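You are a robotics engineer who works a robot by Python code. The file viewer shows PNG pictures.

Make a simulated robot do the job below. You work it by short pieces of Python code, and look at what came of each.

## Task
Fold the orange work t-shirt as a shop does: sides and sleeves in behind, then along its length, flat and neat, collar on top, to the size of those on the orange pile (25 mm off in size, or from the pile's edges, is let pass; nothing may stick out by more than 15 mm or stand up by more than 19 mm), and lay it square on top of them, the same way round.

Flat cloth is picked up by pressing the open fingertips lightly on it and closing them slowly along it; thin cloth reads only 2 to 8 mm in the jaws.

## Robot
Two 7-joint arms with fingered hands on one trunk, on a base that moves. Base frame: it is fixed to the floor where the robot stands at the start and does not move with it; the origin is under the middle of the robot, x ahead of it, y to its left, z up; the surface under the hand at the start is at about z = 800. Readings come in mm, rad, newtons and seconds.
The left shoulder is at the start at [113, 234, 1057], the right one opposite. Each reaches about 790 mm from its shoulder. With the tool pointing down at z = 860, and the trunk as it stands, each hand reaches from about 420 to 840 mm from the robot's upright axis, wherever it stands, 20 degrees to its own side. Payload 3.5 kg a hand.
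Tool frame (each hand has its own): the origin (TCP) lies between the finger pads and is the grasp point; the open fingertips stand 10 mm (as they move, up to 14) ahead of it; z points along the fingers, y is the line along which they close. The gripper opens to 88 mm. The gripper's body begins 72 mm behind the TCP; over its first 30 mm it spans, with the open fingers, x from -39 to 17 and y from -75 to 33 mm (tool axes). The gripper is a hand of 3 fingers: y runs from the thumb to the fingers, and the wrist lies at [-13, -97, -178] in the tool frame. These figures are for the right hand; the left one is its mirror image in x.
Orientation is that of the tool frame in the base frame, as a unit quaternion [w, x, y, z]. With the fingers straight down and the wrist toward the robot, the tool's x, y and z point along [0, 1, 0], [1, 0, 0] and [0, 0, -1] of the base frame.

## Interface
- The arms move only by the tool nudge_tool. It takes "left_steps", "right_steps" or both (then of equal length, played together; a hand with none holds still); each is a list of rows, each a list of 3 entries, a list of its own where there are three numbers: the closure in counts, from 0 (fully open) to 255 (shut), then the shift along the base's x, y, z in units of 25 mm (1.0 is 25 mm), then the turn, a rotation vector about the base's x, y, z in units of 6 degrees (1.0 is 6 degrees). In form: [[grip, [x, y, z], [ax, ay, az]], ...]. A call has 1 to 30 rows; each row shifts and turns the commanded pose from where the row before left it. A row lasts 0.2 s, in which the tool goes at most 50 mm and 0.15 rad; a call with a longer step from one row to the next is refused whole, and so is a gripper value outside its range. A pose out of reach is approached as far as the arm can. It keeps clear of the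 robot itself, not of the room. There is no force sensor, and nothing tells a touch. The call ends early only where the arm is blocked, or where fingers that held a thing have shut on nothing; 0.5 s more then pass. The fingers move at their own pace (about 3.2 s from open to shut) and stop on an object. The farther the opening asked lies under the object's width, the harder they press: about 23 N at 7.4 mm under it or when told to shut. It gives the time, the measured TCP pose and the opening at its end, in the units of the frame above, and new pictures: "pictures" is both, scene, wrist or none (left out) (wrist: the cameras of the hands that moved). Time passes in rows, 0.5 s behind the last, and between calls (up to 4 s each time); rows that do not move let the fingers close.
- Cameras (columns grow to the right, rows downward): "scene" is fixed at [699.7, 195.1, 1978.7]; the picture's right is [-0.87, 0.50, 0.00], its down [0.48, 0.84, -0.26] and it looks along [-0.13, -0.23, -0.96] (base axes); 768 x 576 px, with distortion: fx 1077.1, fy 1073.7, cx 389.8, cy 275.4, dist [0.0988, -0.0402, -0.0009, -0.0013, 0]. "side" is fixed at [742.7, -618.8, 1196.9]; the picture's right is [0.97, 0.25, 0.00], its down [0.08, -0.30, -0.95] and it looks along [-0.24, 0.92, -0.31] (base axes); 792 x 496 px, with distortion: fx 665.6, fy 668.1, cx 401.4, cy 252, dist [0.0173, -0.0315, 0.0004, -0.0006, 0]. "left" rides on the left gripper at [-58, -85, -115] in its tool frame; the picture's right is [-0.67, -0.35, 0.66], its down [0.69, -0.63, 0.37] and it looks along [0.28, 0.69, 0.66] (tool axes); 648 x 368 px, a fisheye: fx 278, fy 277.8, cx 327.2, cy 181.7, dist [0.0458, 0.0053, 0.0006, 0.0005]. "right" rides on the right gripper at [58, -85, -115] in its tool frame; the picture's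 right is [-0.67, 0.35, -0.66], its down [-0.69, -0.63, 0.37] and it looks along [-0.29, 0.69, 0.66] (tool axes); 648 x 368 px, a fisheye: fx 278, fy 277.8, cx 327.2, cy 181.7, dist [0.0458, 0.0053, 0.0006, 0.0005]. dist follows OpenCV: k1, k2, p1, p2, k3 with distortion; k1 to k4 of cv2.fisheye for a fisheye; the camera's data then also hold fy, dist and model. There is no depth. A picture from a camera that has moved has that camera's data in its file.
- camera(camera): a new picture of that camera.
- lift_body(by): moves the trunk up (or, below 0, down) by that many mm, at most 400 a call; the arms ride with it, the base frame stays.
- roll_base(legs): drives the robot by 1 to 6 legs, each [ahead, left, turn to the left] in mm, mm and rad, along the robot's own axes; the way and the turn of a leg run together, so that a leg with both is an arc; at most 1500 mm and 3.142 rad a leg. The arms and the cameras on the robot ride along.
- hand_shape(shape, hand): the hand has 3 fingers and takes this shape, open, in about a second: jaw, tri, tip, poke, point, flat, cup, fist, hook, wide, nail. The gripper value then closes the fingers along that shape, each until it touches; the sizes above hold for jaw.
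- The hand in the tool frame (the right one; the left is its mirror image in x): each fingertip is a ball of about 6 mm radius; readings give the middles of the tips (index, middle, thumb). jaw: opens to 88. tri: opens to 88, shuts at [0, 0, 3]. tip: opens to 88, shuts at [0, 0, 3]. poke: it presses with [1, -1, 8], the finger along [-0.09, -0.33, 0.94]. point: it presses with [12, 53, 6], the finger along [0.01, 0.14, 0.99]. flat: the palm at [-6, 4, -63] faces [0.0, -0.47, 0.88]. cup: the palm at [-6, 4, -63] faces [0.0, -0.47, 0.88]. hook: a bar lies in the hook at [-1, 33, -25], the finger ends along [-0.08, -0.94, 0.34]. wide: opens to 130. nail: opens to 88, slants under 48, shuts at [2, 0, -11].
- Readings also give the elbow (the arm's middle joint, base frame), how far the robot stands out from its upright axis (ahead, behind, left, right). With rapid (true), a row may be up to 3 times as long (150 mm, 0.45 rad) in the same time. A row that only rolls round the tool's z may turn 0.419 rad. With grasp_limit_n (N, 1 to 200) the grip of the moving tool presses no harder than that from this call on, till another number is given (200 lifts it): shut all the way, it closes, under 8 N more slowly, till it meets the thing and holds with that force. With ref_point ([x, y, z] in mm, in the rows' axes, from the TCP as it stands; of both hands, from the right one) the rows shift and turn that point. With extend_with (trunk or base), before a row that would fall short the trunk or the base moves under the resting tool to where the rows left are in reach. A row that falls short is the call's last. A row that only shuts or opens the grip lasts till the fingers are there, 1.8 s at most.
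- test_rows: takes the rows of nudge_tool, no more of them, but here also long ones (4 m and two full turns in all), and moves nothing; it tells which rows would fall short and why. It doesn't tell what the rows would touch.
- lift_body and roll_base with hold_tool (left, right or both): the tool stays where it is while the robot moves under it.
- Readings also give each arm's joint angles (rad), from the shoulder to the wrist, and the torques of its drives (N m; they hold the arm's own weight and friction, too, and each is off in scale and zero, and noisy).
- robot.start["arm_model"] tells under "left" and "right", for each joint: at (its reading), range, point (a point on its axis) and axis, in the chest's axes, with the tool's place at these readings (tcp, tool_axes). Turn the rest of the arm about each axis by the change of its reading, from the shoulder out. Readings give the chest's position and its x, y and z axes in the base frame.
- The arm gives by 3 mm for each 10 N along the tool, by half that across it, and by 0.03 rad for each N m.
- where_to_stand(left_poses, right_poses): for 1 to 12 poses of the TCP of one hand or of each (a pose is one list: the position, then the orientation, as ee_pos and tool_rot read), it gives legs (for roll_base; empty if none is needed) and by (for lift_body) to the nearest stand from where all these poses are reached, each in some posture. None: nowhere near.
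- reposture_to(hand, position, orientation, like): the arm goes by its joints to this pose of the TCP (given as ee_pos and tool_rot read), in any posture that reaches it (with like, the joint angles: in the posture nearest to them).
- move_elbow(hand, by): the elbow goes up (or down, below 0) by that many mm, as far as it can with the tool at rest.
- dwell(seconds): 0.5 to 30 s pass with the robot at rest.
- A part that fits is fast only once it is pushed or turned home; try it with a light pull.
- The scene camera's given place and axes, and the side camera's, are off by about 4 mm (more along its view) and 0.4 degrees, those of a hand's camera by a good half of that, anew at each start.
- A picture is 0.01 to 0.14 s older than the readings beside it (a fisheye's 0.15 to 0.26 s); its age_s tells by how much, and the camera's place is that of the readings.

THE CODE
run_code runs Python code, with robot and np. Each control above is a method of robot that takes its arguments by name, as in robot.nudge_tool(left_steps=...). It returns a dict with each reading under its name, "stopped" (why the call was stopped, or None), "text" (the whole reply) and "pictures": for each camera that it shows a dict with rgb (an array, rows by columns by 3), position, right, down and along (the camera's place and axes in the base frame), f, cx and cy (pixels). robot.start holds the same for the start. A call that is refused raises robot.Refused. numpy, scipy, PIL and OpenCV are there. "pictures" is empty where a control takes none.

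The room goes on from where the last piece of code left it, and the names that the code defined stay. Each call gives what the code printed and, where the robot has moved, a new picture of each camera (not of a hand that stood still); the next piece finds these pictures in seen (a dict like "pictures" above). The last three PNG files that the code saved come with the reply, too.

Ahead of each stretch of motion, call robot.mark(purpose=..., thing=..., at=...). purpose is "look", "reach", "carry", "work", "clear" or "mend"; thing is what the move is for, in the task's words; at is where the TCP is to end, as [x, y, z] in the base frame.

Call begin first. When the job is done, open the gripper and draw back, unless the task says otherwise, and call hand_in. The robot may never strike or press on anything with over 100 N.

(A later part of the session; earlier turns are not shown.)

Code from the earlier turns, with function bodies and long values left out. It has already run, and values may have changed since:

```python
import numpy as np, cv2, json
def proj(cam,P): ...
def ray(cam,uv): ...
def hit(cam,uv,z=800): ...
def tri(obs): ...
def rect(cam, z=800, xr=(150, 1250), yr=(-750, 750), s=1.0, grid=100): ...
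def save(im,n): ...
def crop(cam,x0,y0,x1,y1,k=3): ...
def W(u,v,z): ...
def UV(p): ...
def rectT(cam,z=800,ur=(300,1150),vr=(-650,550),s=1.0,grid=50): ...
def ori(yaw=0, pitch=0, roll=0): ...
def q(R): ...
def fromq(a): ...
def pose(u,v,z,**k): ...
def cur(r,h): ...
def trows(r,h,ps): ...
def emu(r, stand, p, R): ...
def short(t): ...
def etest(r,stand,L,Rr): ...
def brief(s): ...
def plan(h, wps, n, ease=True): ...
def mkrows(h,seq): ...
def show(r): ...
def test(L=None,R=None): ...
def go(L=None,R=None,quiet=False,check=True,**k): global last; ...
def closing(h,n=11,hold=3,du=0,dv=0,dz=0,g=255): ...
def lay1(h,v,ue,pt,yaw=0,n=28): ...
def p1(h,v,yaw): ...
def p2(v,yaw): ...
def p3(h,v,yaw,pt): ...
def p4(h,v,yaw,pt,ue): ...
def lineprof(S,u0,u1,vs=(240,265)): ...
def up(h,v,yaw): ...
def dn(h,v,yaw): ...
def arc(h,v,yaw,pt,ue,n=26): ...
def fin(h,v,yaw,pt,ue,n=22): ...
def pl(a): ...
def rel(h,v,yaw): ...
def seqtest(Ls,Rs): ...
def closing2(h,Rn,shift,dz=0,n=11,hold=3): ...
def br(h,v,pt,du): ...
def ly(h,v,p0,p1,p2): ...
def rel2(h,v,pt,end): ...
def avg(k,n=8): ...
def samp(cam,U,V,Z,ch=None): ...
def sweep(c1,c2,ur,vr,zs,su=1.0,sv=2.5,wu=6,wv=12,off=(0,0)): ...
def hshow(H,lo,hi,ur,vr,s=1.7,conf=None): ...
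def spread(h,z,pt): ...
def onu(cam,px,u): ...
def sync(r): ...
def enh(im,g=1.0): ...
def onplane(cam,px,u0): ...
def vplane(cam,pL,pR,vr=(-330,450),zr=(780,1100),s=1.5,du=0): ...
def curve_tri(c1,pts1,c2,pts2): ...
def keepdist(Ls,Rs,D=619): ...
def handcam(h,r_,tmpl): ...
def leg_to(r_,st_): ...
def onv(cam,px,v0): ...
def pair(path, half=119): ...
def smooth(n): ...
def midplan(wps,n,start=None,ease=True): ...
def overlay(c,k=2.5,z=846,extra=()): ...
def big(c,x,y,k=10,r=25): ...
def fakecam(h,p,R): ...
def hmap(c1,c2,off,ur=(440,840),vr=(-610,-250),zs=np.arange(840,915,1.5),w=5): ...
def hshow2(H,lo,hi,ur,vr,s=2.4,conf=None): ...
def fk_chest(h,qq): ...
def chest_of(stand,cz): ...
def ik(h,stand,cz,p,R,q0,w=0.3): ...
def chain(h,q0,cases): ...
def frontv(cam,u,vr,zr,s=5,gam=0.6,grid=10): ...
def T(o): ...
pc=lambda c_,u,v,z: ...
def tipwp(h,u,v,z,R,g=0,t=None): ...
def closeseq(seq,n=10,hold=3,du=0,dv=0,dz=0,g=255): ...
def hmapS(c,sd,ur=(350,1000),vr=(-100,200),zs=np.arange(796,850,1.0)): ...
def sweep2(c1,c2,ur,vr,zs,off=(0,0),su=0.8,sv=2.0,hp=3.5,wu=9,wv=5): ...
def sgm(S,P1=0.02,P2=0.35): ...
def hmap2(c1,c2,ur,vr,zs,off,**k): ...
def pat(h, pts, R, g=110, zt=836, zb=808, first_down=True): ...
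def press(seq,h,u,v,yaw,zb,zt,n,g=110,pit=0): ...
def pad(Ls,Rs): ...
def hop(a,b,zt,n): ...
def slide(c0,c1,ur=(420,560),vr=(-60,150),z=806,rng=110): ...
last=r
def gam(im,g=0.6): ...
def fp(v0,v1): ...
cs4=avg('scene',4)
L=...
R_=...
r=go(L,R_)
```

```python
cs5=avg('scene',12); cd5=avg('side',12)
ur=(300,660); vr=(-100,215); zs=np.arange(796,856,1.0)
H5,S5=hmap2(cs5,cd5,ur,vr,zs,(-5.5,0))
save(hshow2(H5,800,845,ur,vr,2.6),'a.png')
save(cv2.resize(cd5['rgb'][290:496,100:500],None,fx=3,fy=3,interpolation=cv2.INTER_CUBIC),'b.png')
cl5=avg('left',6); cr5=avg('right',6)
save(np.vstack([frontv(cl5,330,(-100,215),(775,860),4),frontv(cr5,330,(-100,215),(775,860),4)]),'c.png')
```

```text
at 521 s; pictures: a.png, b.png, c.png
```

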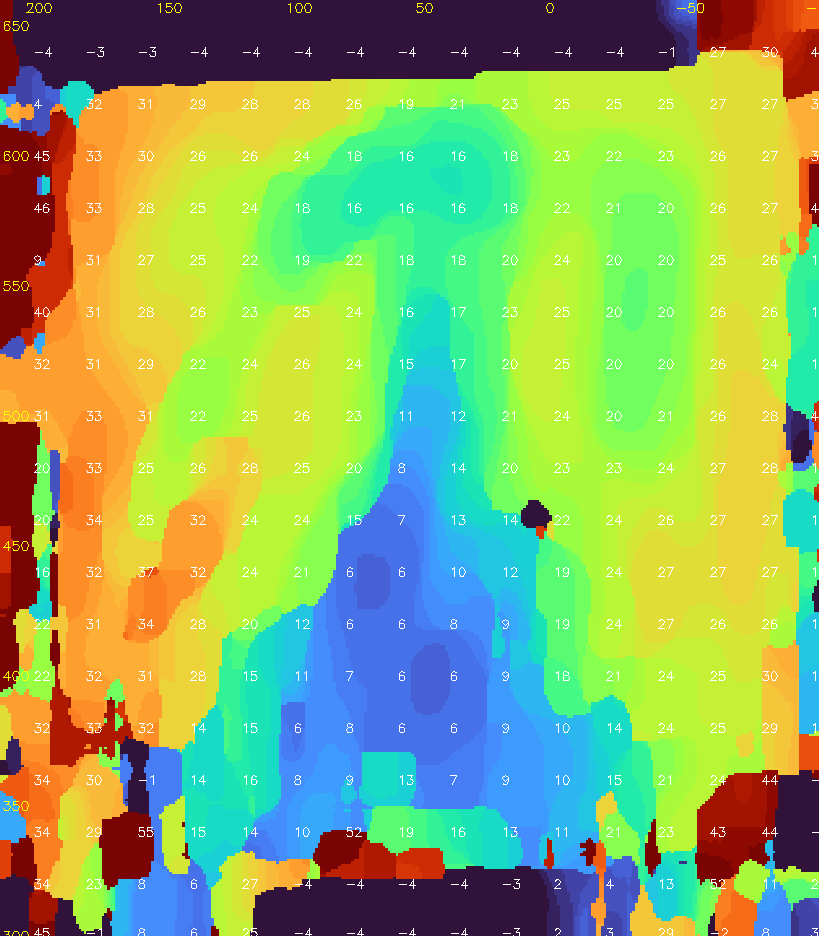

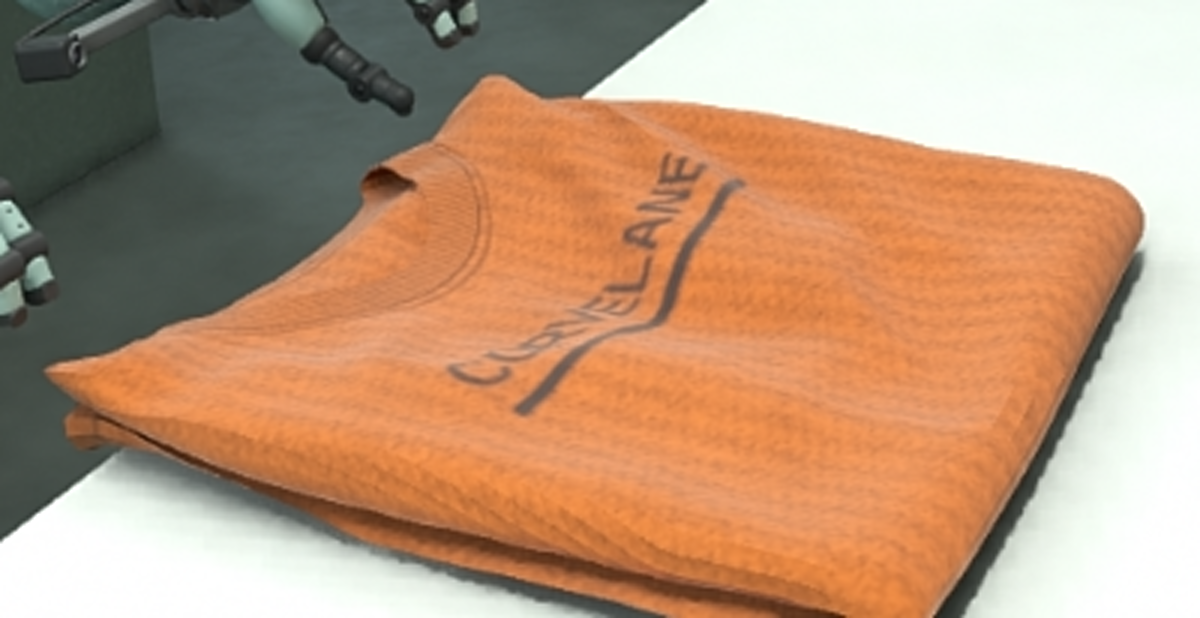

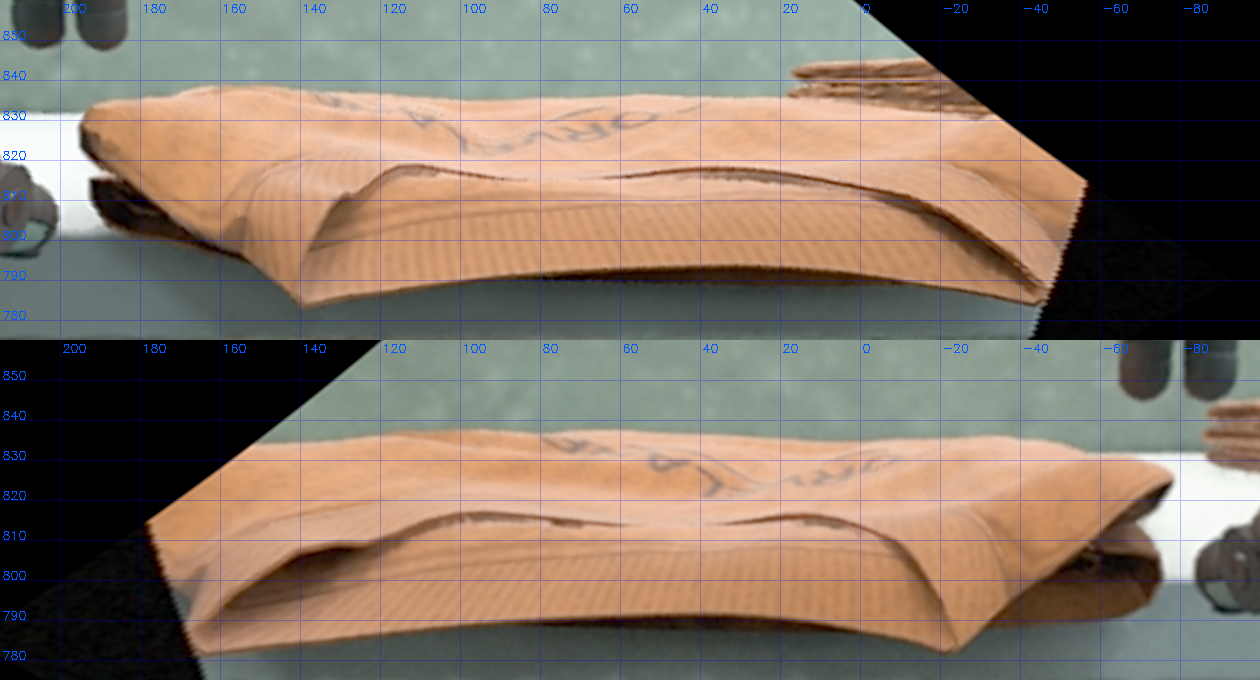

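```python
G=62; ZB=812; ZT=853
def first(h,v,yaw):
    s=plan(h,[(305,v,868,ori(yaw/2,36),120,0.33),(370,v,872,ori(yaw,8),75,0.72),(393,v,850,ori(yaw,0),G,0.87),(393,v,ZB+10,ori(yaw,0),G,1)],11)
    return s+[(W(393,v,ZB),ori(yaw,0),G)]*2
L=first('left',182,-2); R_=first('right',-67,2)
L=press(L,'left',431,184,-3,ZB,ZT,5,g=G); R_=press(R_,'right',431,-69,3,ZB,ZT,5,g=G)
L=press(L,'left',545,184,-5,ZB,ZT,7,g=G); R_=press(R_,'right',545,-71,4,ZB,ZT,7,g=G)
print(len(L),brief(test(L,R_)))
for p,Rm,g in L: print(UV(p).round(0),round(g),[UV(p+Rm.apply(t)).round(0) for t in ([0,50-44*g/255,3],[0,-50+43*g/255,2])])
```

```text
29 L rows 2, 3, 4, 5, 6, 7 [row 2: joint 4 at its end (1 is at the should] 10.0 ; R rows 2, 3, 4, 5 [row 2: joint 4 at its end (1 is at the should] 11.0
[296. 185. 840.] 146 [array([314., 185., 857.]), array([281., 185., 819.])]
[298. 184. 852.] 138 [array([318., 184., 868.]), array([280., 184., 831.])]
[301. 182. 863.] 129 [array([324., 182., 879.]), array([281., 183., 843.])]
[306. 182. 868.] 119 [array([331., 182., 883.]), array([282., 182., 849.])]
[318. 182. 870.] 107 [array([347., 181., 882.]), array([290., 183., 853.])]
[338. 182. 871.] 94 [array([370., 181., 880.]), array([306., 183., 858.])]
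[359. 182. 872.] 82 [array([395., 181., 877.]), array([324., 183., 862.])]
[379. 182. 869.] 71 [array([416., 181., 869.]), array([341., 183., 863.])]
[393. 182. 850.] 62 [array([432., 181., 847.]), array([353., 183., 848.])]
[393. 182. 832.] 62 [array([432., 181., 829.]), array([353., 183., 830.])]
[393. 182. 822.] 62 [array([432., 181., 819.]), array([353., 183., 820.])]
[393. 182. 812.] 62 [array([432., 181., 809.]), array([353., 183., 810.])]
[393. 182. 812.] 62 [array([432., 181., 809.]), array([353., 183., 810.])]
[394. 182. 838.] 62 [array([433., 181., 835.]), array([355., 183., 836.])]
[405. 183. 853.] 62 [array([444., 181., 850.]), array([365., 184., 851.])]
[419. 183. 853.] 62 [array([459., 182., 850.]), array([380., 185., 851.])]
[430. 184. 847.] 62 [array([469., 182., 844.]), array([390., 186., 845.])]
[431. 184. 823.] 62 [array([470., 182., 820.]), array([392., 186., 821.])]
[431. 184. 812.] 62 [array([470., 182., 809.]), array([392., 186., 810.])]
[431. 184. 812.] 62 [array([470., 182., 809.]), array([392., 186., 810.])]
[431. 184. 838.] 62 [array([471., 182., 835.]), array([392., 186., 836.])]
[445. 184. 853.] 62 [array([484., 182., 850.]), array([405., 186., 851.])]
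[472. 184. 853.] 62 [array([511., 181., 850.]), array([433., 187., 851.])]
[504. 184. 853.] 62 [array([543., 181., 850.]), array([464., 187., 851.])]
[531. 184. 853.] 62 [array([570., 181., 850.]), array([492., 187., 851.])]
[545. 184. 843.] 62 [array([584., 181., 840.]), array([505., 187., 841.])]
[545. 184. 823.] 62 [array([584., 181., 820.]), array([506., 187., 821.])]
[545. 184. 812.] 62 [array([584., 181., 809.]), array([506., 187., 810.])]
[545. 184. 812.] 62 [array([584., 181., 809.]), array([506., 187., 810.])]
at 521 s; pictures: scene, side
```

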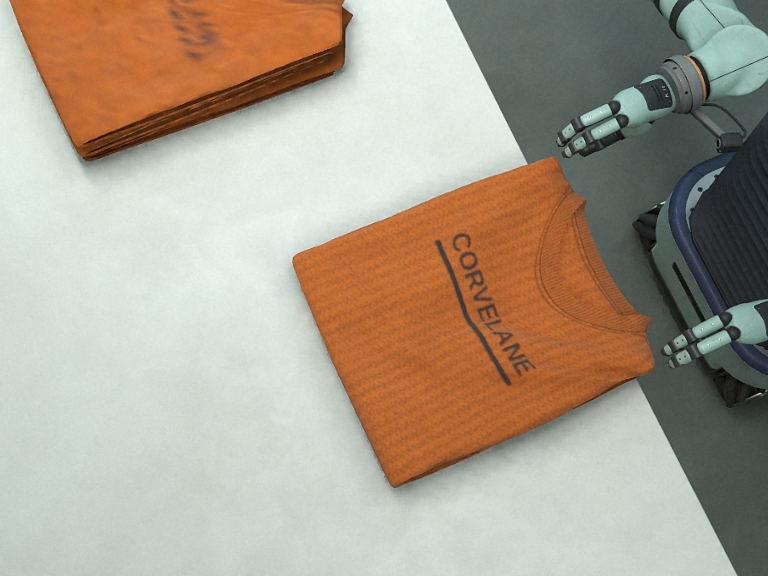

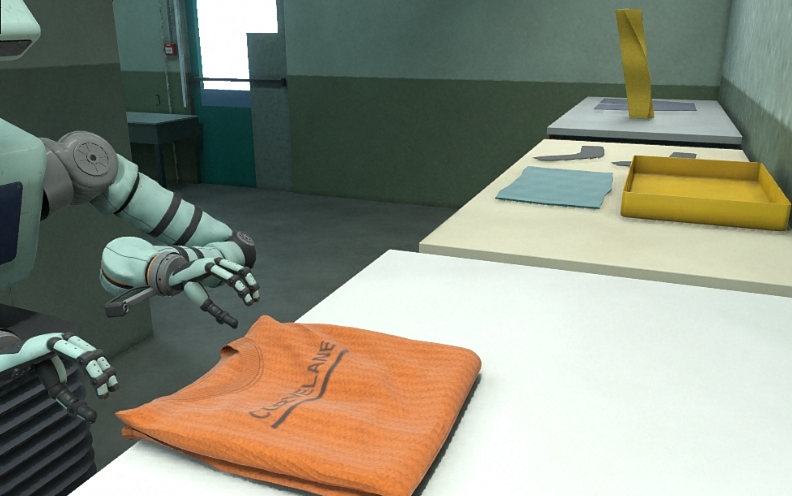

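```python
def first(h,v,yaw):
    sg=1 if h=='left' else -1
    s=plan(h,[(320,v+6*sg,849,ori(0,47),150,0.2),(342,v+6*sg,866,ori(0,38),135,0.36),(385,v+sg,868,ori(yaw,9),80,0.72),(393,v,850,ori(yaw,0),G,0.86),(393,v,ZB+10,ori(yaw,0),G,1)],12,ease=False)
    return s+[(W(393,v,ZB),ori(yaw,0),G)]*2
L=first('left',182,-2); R_=first('right',-67,2)
L=press(L,'left',431,184,-3,ZB,ZT,5,g=G); R_=press(R_,'right',431,-69,3,ZB,ZT,5,g=G)
L=press(L,'left',545,184,-5,ZB,ZT,7,g=G); R_=press(R_,'right',545,-71,4,ZB,ZT,7,g=G)
t=test(L,R_); print(len(L),brief(t))
for p,Rm,g in L[:8]: print(UV(p).round(0),round(g),[UV(p+Rm.apply(t_)).round(0) for t_ in ([0,50-44*g/255,3],[0,-50+43*g/255,2])])
if 'every row is in reach' in t:
    robot.mark(purpose='work',thing='orange work t-shirt, press the folds flat',at=W(545,184,ZB).tolist())
    r=go(L,R_,check=False)
```

```text
30 every row is in reach | 
[306. 187. 839.] 150 [array([323., 187., 856.]), array([291., 187., 819.])]
[316. 188. 846.] 150 [array([334., 188., 862.]), array([301., 188., 826.])]
[327. 188. 855.] 145 [array([347., 188., 870.]), array([310., 188., 836.])]
[338. 188. 865.] 138 [array([361., 188., 879.]), array([319., 188., 846.])]
[349. 188. 867.] 126 [array([375., 188., 880.]), array([327., 188., 849.])]
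[361. 187. 867.] 114 [array([389., 186., 878.]), array([334., 187., 852.])]
[371. 185. 868.] 101 [array([403., 184., 876.]), array([341., 186., 855.])]
[380. 184. 868.] 88 [array([415., 183., 873.]), array([347., 185., 858.])]
left uvz [543.6 184.2 815.8] err [-1.4  0.2  3.8] rot [-0.  -0.3  0.1] w 66.2 tips [[-4.2, 40.3, 2.2], [8.8, 40.1, 3.4], [-0.5, -39.9, 3.1]] 
   q [1.464, 0.49, -0.45, 1.11, 1.052, -1.662, 0.967] tq [15.6, 1.84, 1.22, 1.99, 0.25, -0.32, 0.07]
right uvz [544.2 -71.3 816.7] err [-0.8 -0.3  4.7] rot [ 0.1 -0.4  0.2] w 64.9 tips [[5.4, 38.6, 3.1], [-9.7, 39.3, 3.0], [-0.4, -39.8, 1.7]] 
   q [1.468, 0.48, -0.436, 1.1, 1.038, -1.663, 0.962] tq [11.22, 2.72, 0.97, -0.24, 0.05, -0.43, -0.13]
t 527.1 stopped None chest [-129.9, 74.8, 999.1] base [-205.7, 86.7, -0.122]
at 527 s; pictures: scene, right, left, side
```

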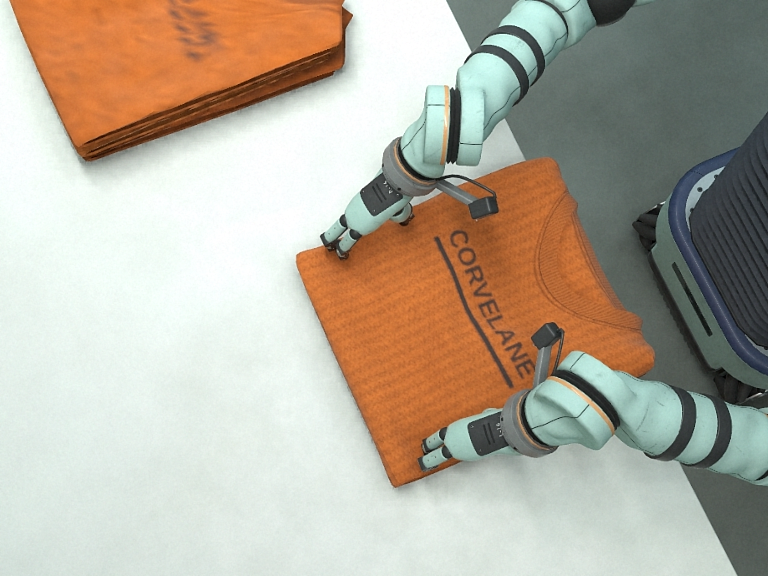

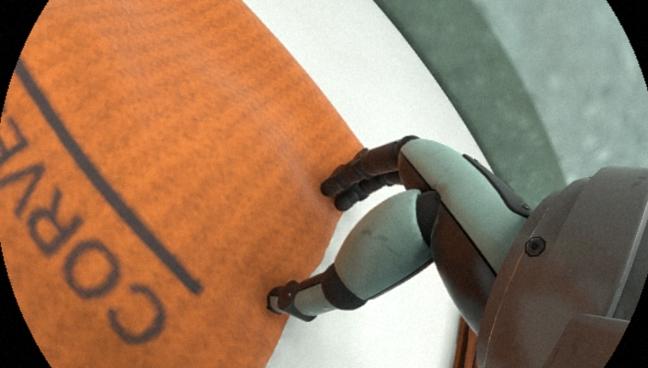

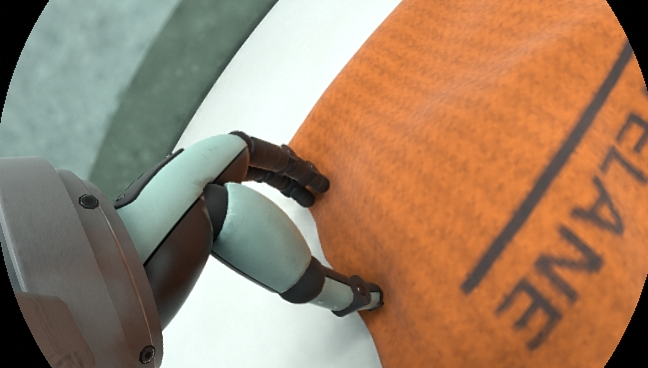

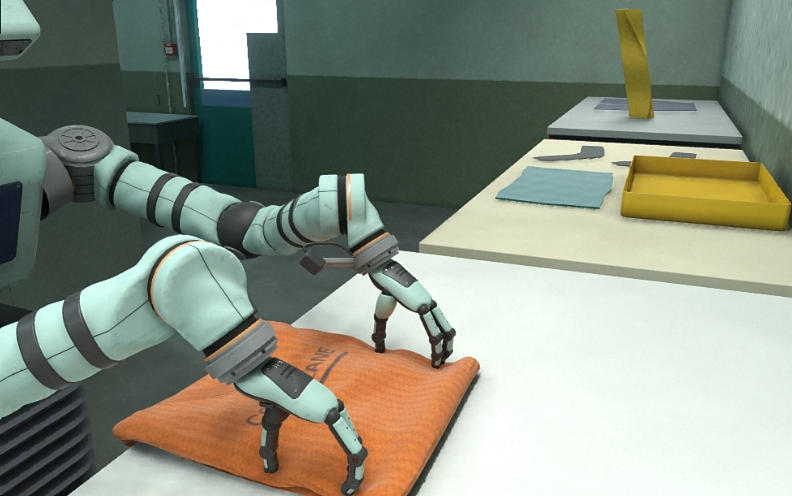

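```python
cs6=avg('scene',4); save(enh(rectT(cs6,818,(280,680),(-130,230),2.5,50)),'a.png')
```

```text
at 527 s; pictures: a.png
```

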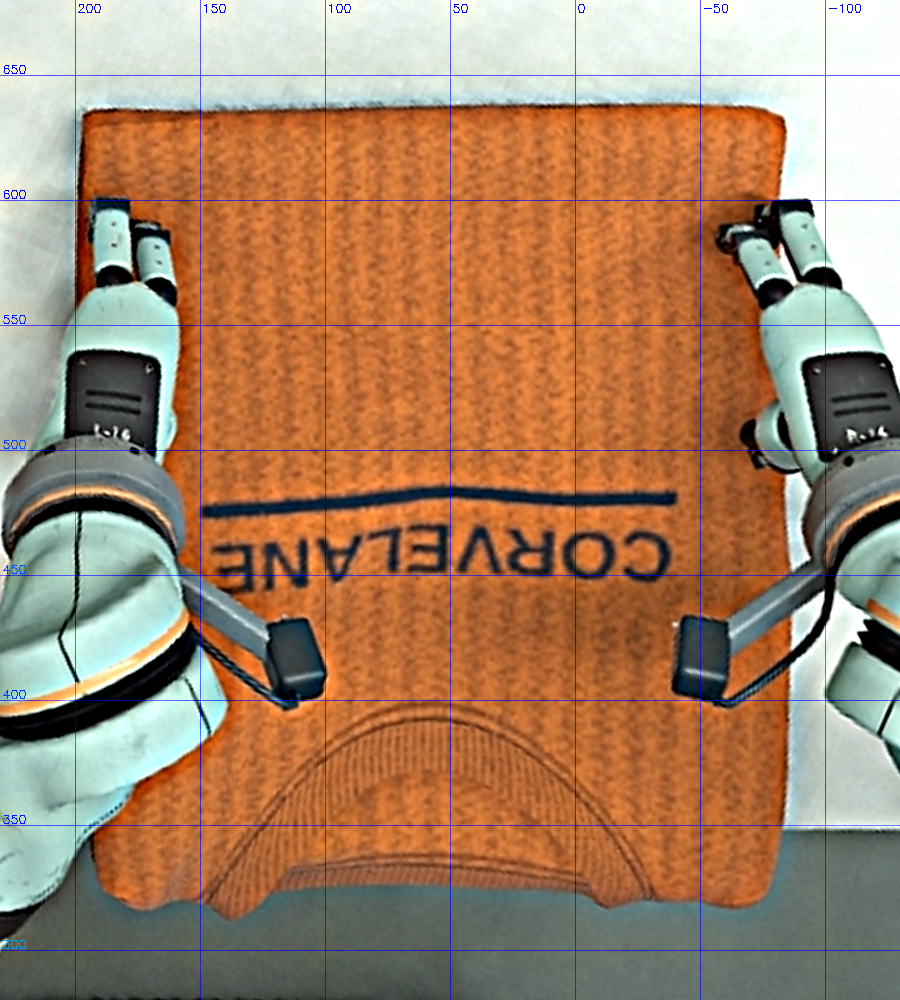

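```python
L=[];R_=[]
for i,(vl,vr_,yl,yr,ul,ur_) in enumerate([(185,22,-6,10,583,587),(156,-11,-10,10,585,587),(123,-44,-10,10,586,587),(90,-73,-10,6,586,585)]):
    n=6 if i==0 else 5
    L=press(L,'left',ul,vl,yl,ZB,ZT,n,g=G); R_=press(R_,'right',ur_,vr_,yr,ZB,ZT,n,g=G)
t=test(L,R_); print(len(L),brief(t))
if 'every row is in reach' in t:
    robot.mark(purpose='work',thing='orange work t-shirt, press the folds flat',at=W(586,90,ZB).tolist())
    r=go(L,R_,check=False)
```

```text
29 R rows 5 [row 5: the arm is stretched] 4.0
at 527 s; pictures: scene, side
```

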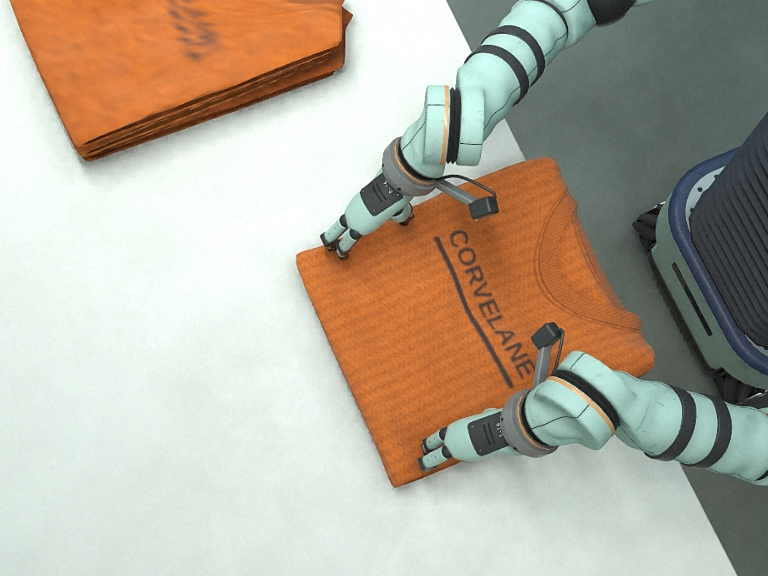

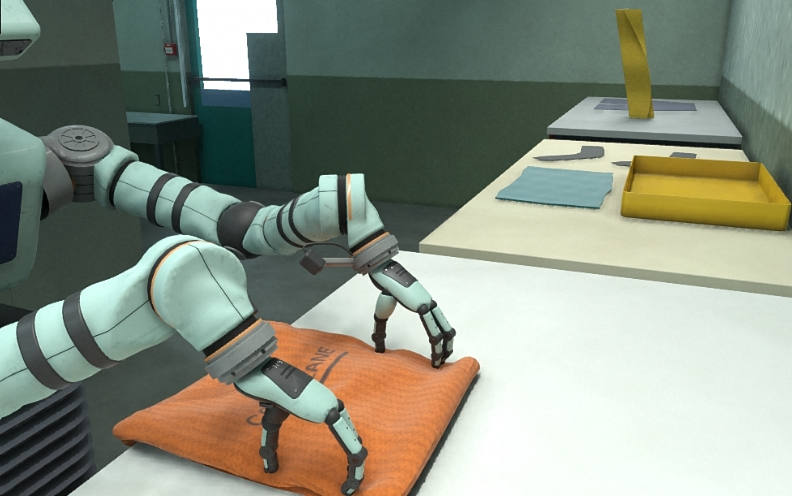

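```python
L=[];R_=[];G2=22
for i,(vl,vr_,yl,yr,ul,ur_) in enumerate([(185,20,-6,10,576,579),(157,-13,-10,10,578,580),(124,-46,-10,10,579,580),(91,-73,-10,5,579,578)]):
    n=6 if i==0 else 5
    L=press(L,'left',ul,vl,yl,ZB,ZT,n,g=G2); R_=press(R_,'right',ur_,vr_,yr,ZB,ZT,n,g=G2)
t=test(L,R_); print(len(L),brief(t))
if 'every row is in reach' in t:
    robot.mark(purpose='work',thing='orange work t-shirt, press the folds flat',at=W(579,91,ZB).tolist())
    r=go(L,R_,check=False)
```

```text
29 every row is in reach | 
left uvz [579.2  90.  815.4] err [ 0.2 -1.   3.4] rot [-0.1  0.2 -0.1] w 78.0 tips [[-4.7, 46.2, 2.7], [9.0, 46.0, 3.6], [-0.1, -47.2, 2.2]] 
   q [1.77, 0.22, -0.48, 0.473, 0.934, -1.321, 0.688] tq [19.16, 1.45, 0.85, 2.02, 0.11, -0.29, -0.04]
right uvz [577.7 -73.5 815.5] err [-0.3 -0.5  3.5] rot [ 0.2 -0.5 -0.1] w 79.4 tips [[5.2, 47.2, 3.2], [-10.3, 47.0, 3.3], [0.5, -46.8, 1.7]] 
   q [1.581, 0.433, -0.443, 0.82, 0.995, -1.487, 0.785] tq [13.2, 3.25, 1.5, 1.27, 0.12, -0.35, 0.01]
t 533.4 stopped None chest [-129.1, 74.2, 998.8] base [-205.7, 86.6, -0.122]
at 533 s; pictures: scene, right, left, side
```

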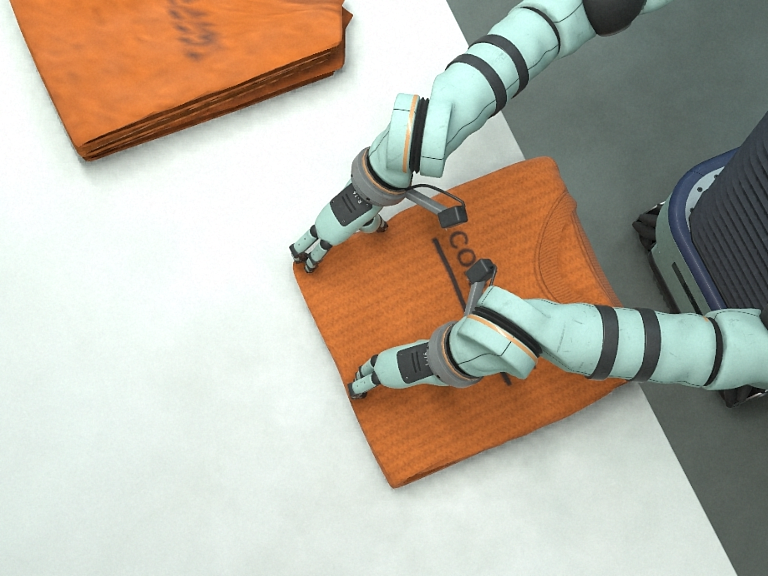

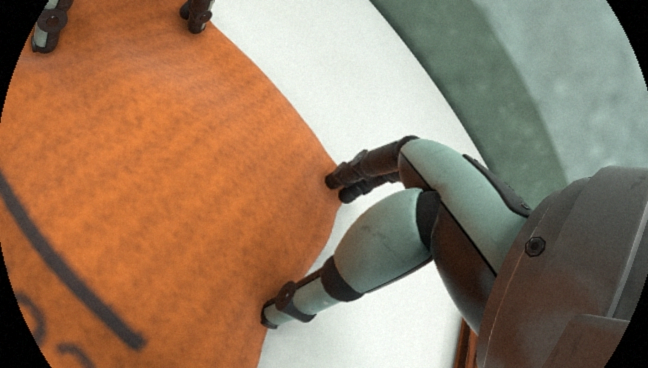

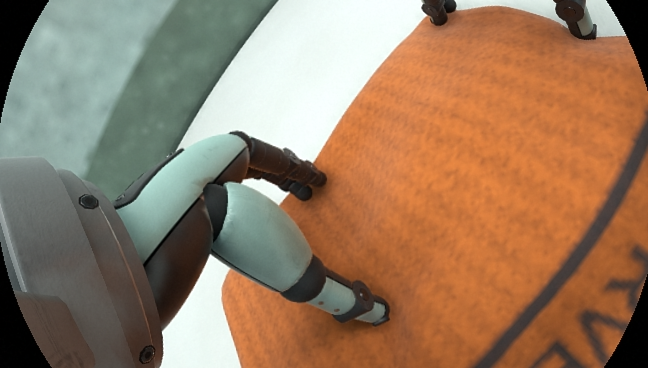

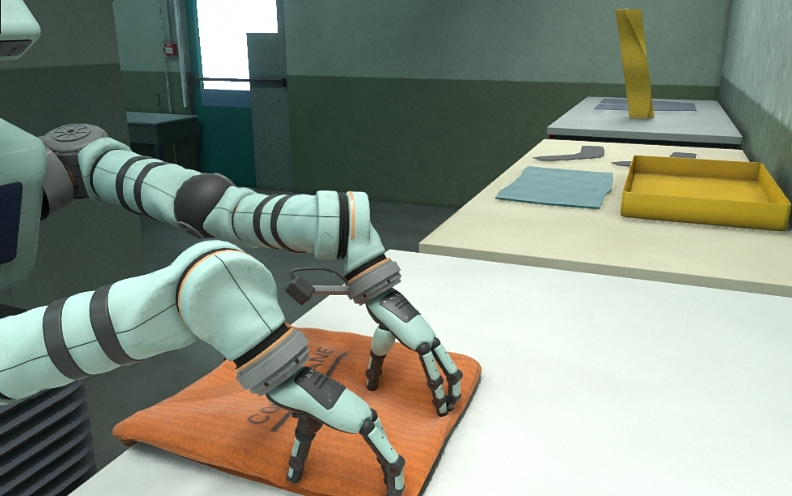

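```python
L=plan('left',[(575,94,850,ori(-10,0),G2),(470,150,885,ori(-5,15),50),(345,176,868,ori(0,40),80)],14)
R_=plan('right',[(574,-73,850,ori(5,0),G2),(470,-66,885,ori(3,15),50),(345,-58,868,ori(0,40),80)],14)
t=test(L,R_); print(len(L),brief(t))
if 'every row is in reach' in t:
    robot.mark(purpose='reach',thing='orange work t-shirt, near corners',at=W(345,176,868).tolist())
    r=go(L,R_,check=False)
    cs7=avg('scene',12); cd7=avg('side',12)
    ur=(300,660); vr=(-100,215); zs=np.arange(796,856,1.0)
    H7,S7=hmap2(cs7,cd7,ur,vr,zs,(-5.5,0))
    save(hshow2(H7,800,845,ur,vr,2.6),'a.png')
    save(enh(rectT(cs7,818,(280,680),(-130,230),2.5,50)),'b.png')
    cl7=avg('left',6); cr7=avg('right',6)
    save(np.vstack([frontv(cl7,325,(-100,215),(765,860),4),frontv(cr7,325,(-100,215),(765,860),4)]),'c.png')
```

```text
14 every row is in reach | 
left uvz [343.9 176.5 868.7] err [-1.1  0.5  0.7] rot [-0.2  0.2 -0.2] w 60.5 tips [[-5.9, 36.1, 3.6], [10.4, 36.3, 3.3], [0.6, -36.3, 1.8]] 
   q [0.911, 0.641, -0.586, 2.414, 0.435, -1.983, 1.592] tq [13.75, 1.26, 2.64, 2.2, -0.38, -0.08, 0.06]
right uvz [344.6 -58.  868.5] err [-0.4  0.   0.5] rot [-0.1 -0.3 -0.1] w 62.8 tips [[5.0, 39.0, 4.3], [-9.7, 35.1, 2.6], [-0.2, -34.7, 2.9]] 
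   q [0.916, 0.63, -0.597, 2.403, 0.414, -1.97, 1.581] tq [9.89, 2.65, 3.44, 1.57, -0.45, -0.11, 0.0]
t 539.0 stopped None chest [-129.0, 74.6, 999.1] base [-205.7, 86.7, -0.122]
at 539 s; pictures: scene, right, left, side, a.png, b.png, c.png
```

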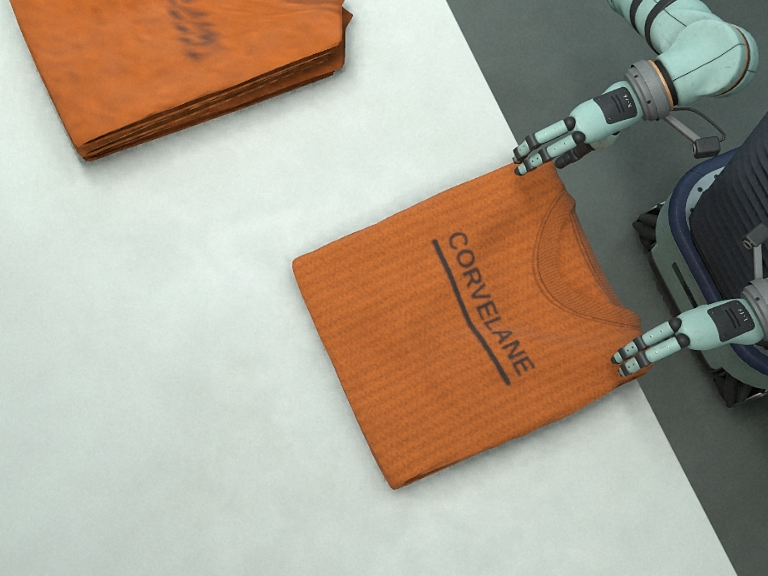

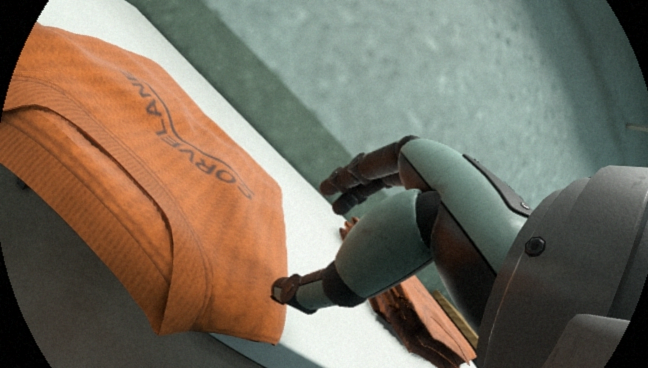

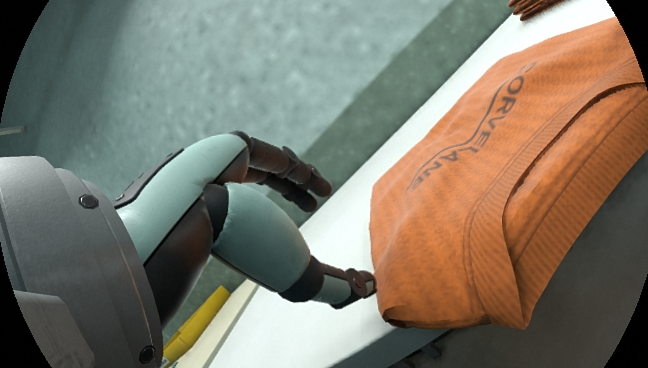

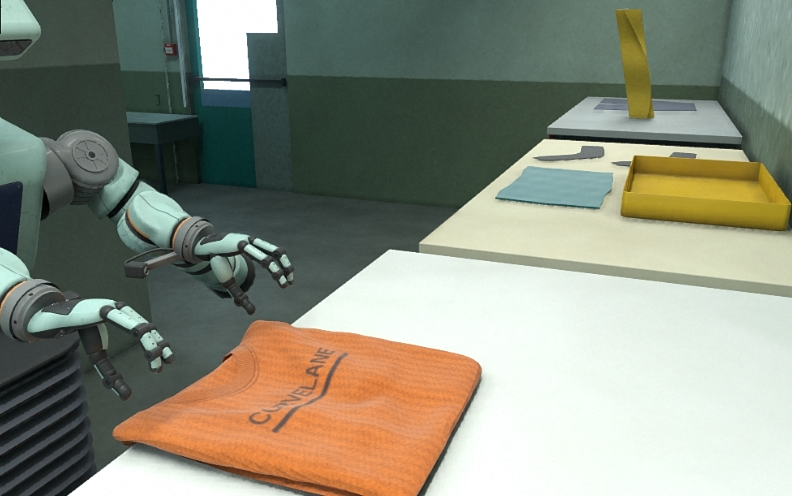

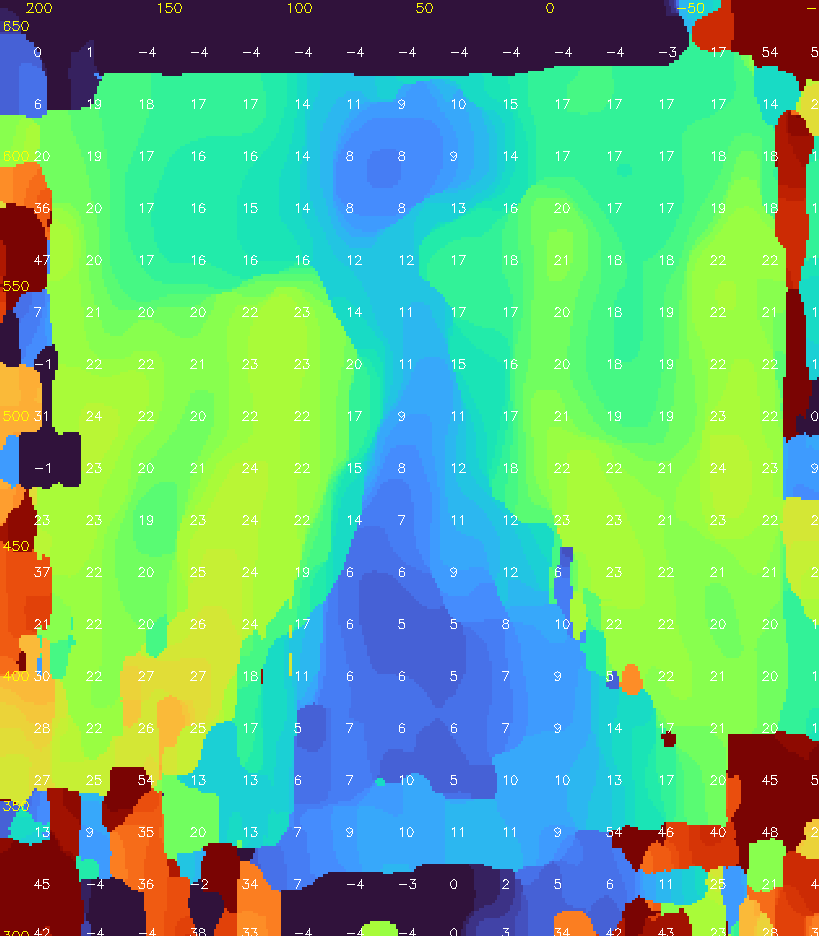

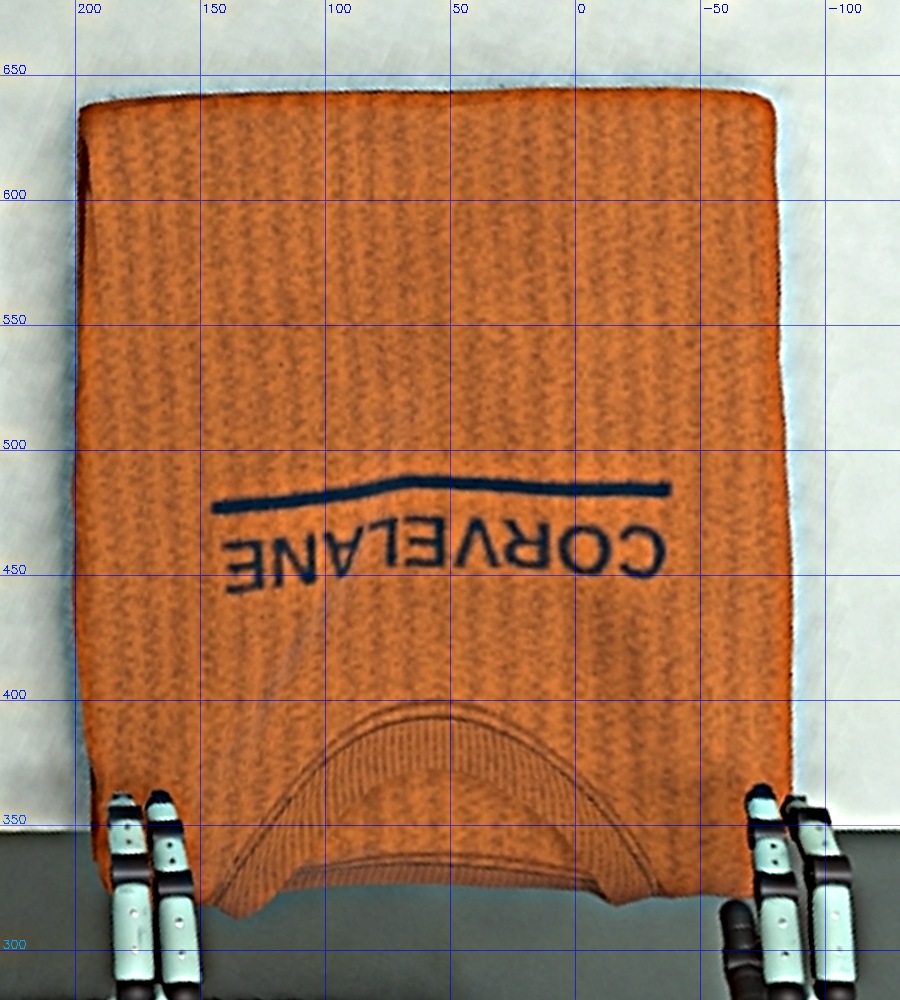

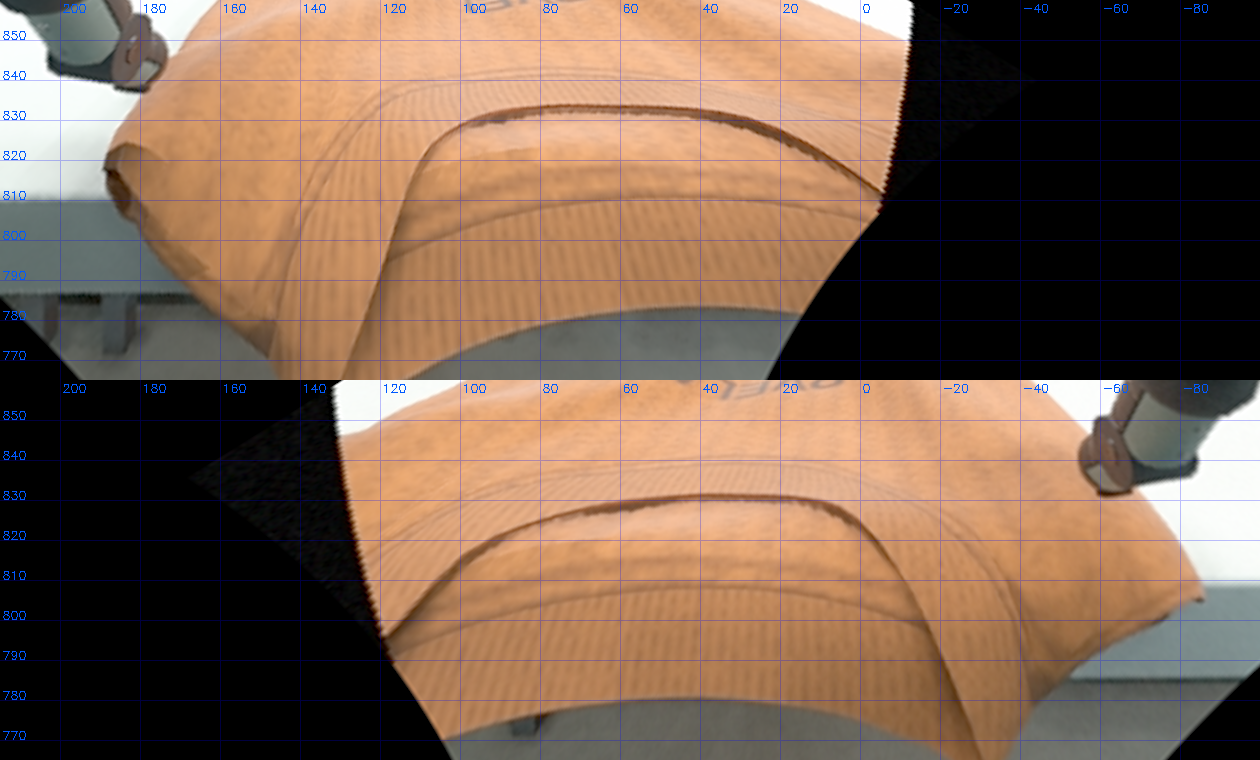

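```python
def tips(p,Rm,g):
    return [UV(p+Rm.apply(t_)).round(0) for t_ in ([0,50-44*g/255,3],[0,-50+43*g/255,2])]
PG=58
def appr(h,v):
    return plan(h,[(328,v,860,ori(0,44),80,0.22),(320,v,826,ori(0,52),80,0.5),(334,v,803,ori(0,PG),80,0.75),(342,v,794,ori(0,PG),80,0.87),(342.5,v,782.5,ori(0,PG),80,1)],12,ease=False)
L=appr('left',172); R_=appr('right',-56)
t=test(L,R_); print(len(L),brief(t))
for a in L: print(UV(a[0]).round(0),tips(*a))
def drag(seq,du,n):
    p,Rm,g=seq[-1]; return seq+[(p,Rm,g)]+[(p+W(du*f,0,0),Rm,g) for f in smooth(n)]
L2=drag(L,-22,6); R2=drag(R_,-22,6); print(brief(test(L2,R2)))
for h in ('left','right'):
    v=172 if h=='left' else -56; vp=-420+(114 if h=='left' else -114)
    for cz,bu in ((999,-40),(1100,0),(1100,30),(1150,30)):
        print('--',cz,bu)
        chain(h,last[h+'_joint angles'],[((-214,63,0),999,(330,v,805,0,58)),((-214,63,0),999,(450,v,1000,0,40)),((-214,63,0),999,(540,v,1120,0,25)),((bu,-420,0),cz,(810,vp,1170,0,25)),((bu,-420,0),cz,(650,vp,1020,0,45)),((bu,-420,0),cz,(520,vp,875,0,65)),((bu,-420,0),cz,(470,vp,870,0,65)),((bu,-420,0),cz,(765,vp,865,0,0))])
    break
```

```text
12 every row is in reach | 
[337. 174. 867.] [array([366., 174., 888.]), array([311., 174., 841.])]
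[331. 172. 863.] [array([359., 172., 885.]), array([306., 172., 836.])]
[327. 172. 858.] [array([355., 172., 881.]), array([302., 172., 831.])]
[323. 172. 848.] [array([350., 172., 873.]), array([300., 172., 820.])]
[321. 172. 837.] [array([347., 172., 862.]), array([299., 172., 807.])]
[320. 172. 826.] [array([345., 172., 853.]), array([299., 172., 796.])]
[322. 172. 818.] [array([346., 172., 845.]), array([303., 172., 787.])]
[328. 172. 810.] [array([351., 172., 838.]), array([309., 172., 779.])]
[334. 172. 803.] [array([356., 172., 832.]), array([316., 172., 771.])]
[341. 172. 797.] [array([362., 172., 826.]), array([323., 172., 765.])]
[342. 172. 790.] [array([364., 172., 819.]), array([325., 172., 758.])]
[342. 172. 782.] [array([364., 172., 812.]), array([325., 172., 750.])]
every row is in reach | 
-- 999 -40
l (-214, 63, 0) 999 (330, 172, 805, 0, 58) [ 0.82  0.78 -1.03  2.29 -0.31 -1.73  1.94] 0.0 [ 74. 465. 788.]
l (-214, 63, 0) 999 (450, 172, 1000, 0, 40) [ 1.42  0.76 -0.56  2.01  0.8  -1.89  1.58] 0.0 [193. 417. 920.]
l (-214, 63, 0) 999 (540, 172, 1120, 0, 25) [ 1.91  0.6  -0.47  1.19  1.07 -1.83  1.17] 0.0 [ 225.  332. 1046.]
l (-40, -420, 0) 999 (810, -306, 1170, 0, 25) [ 2.38  0.45 -1.51  0.2   1.79 -1.03  0.62] 24.2 [ 368. -240. 1145.]
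l (-40, -420, 0) 999 (650, -306, 1020, 0, 45) [ 1.92  1.1  -1.26  1.95  0.82 -1.55  1.97] 0.0 [ 351.  -26. 1065.]
l (-40, -420, 0) 999 (520, -306, 875, 0, 65) [ 1.35  0.98 -1.41  2.36  0.07 -2.15  2.41] 0.0 [332. -11. 911.]
l (-40, -420, 0) 999 (470, -306, 870, 0, 65) [ 1.24  0.93 -1.42  2.49  0.03 -2.32  2.39] 0.0 [319. -12. 880.]
l (-40, -420, 0) 999 (765, -306, 865, 0, 0) [ 1.78  0.42 -0.64  0.6   1.12 -1.46  0.88] 0.0 [ 404. -195.  988.]
-- 1100 0
l (-214, 63, 0) 999 (330, 172, 805, 0, 58) [ 0.82  0.78 -1.03  2.29 -0.31 -1.73  1.94] 0.0 [ 74. 465. 788.]
l (-214, 63, 0) 999 (450, 172, 1000, 0, 40) [ 1.42  0.76 -0.56  2.01  0.8  -1.89  1.58] 0.0 [193. 417. 920.]
l (-214, 63, 0) 999 (540, 172, 1120, 0, 25) [ 1.91  0.6  -0.47  1.19  1.07 -1.83  1.17] 0.0 [ 225.  332. 1046.]
l (0, -420, 0) 1100 (810, -306, 1170, 0, 25) [ 2.03  0.33 -0.69  0.2   0.99 -1.03  0.62] 0.2 [ 377. -242. 1205.]
l (0, -420, 0) 1100 (650, -306, 1020, 0, 45) [ 0.95  0.45 -0.42  1.92  0.25 -1.48  1.21] 0.0 [ 314. -105.  913.]
l (0, -420, 0) 1100 (520, -306, 875, 0, 65) [ 0.51  0.63 -0.93  2.07 -0.75 -1.38  1.93] 0.0 [194. -34. 854.]
l (0, -420, 0) 1100 (470, -306, 870, 0, 65) [ 0.41  0.65 -0.99  2.18 -0.82 -1.45  1.93] 0.0 [162. -27. 846.]
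l (0, -420, 0) 1100 (765, -306, 865, 0, 0) [ 1.55  0.17 -0.12  0.33  0.52 -1.17  0.62] 0.0 [ 388. -233. 1056.]
-- 1100 30
l (-214, 63, 0) 999 (330, 172, 805, 0, 58) [ 0.82  0.78 -1.03  2.29 -0.31 -1.73  1.94] 0.0 [ 74. 465. 788.]
l (-214, 63, 0) 999 (450, 172, 1000, 0, 40) [ 1.42  0.76 -0.56  2.01  0.8  -1.89  1.58] 0.0 [193. 417. 920.]
l (-214, 63, 0) 999 (540, 172, 1120, 0, 25) [ 1.91  0.6  -0.47  1.19  1.07 -1.83  1.17] 0.0 [ 225.  332. 1046.]
l (30, -420, 0) 1100 (810, -306, 1170, 0, 25) [ 1.8   0.49 -0.59  0.8   0.93 -1.38  0.93] 0.0 [ 423. -176. 1154.]
l (30, -420, 0) 1100 (650, -306, 1020, 0, 45) [ 0.97  0.58 -0.55  2.04  0.34 -1.62  1.41] 0.0 [345. -72. 931.]
l (30, -420, 0) 1100 (520, -306, 875, 0, 65) [ 0.58  0.72 -1.1   2.15 -0.66 -1.6   2.05] 0.0 [238. -18. 873.]
l (30, -420, 0) 1100 (470, -306, 870, 0, 65) [ 0.49  0.72 -1.17  2.25 -0.75 -1.68  2.05] 0.0 [209. -12. 863.]
l (30, -420, 0) 1100 (765, -306, 865, 0, 0) [ 1.34  0.3  -0.42  0.83  0.81 -1.44  0.9 ] 0.0 [ 406. -183. 1000.]
-- 1150 30
l (-214, 63, 0) 999 (330, 172, 805, 0, 58) [ 0.82  0.78 -1.03  2.29 -0.31 -1.73  1.94] 0.0 [ 74. 465. 788.]
l (-214, 63, 0) 999 (450, 172, 1000, 0, 40) [ 1.42  0.76 -0.56  2.01  0.8  -1.89  1.58] 0.0 [193. 417. 920.]
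l (-214, 63, 0) 999 (540, 172, 1120, 0, 25) [ 1.91  0.6  -0.47  1.19  1.07 -1.83  1.17] 0.0 [ 225.  332. 1046.]
l (30, -420, 0) 1150 (810, -306, 1170, 0, 25) [ 1.68  0.45 -0.64  0.77  0.88 -1.25  0.93] 0.0 [ 408. -176. 1183.]
l (30, -420, 0) 1150 (650, -306, 1020, 0, 45) [ 0.84  0.55 -0.61  1.94  0.16 -1.43  1.42] 0.0 [312. -72. 964.]
l (30, -420, 0) 1150 (520, -306, 875, 0, 65) [ 0.49  0.65 -1.11  1.94 -0.81 -1.5   2.16] 0.0 [210. -32. 910.]
l (30, -420, 0) 1150 (470, -306, 870, 0, 65) [ 0.39  0.66 -1.17  2.04 -0.87 -1.57  2.16] 0.0 [179. -24. 902.]
l (30, -420, 0) 1150 (765, -306, 865, 0, 0) [ 1.35  0.17 -0.32  0.46  0.62 -1.13  0.69] 0.0 [ 392. -219. 1067.]
at 539 s; pictures: scene, side
```

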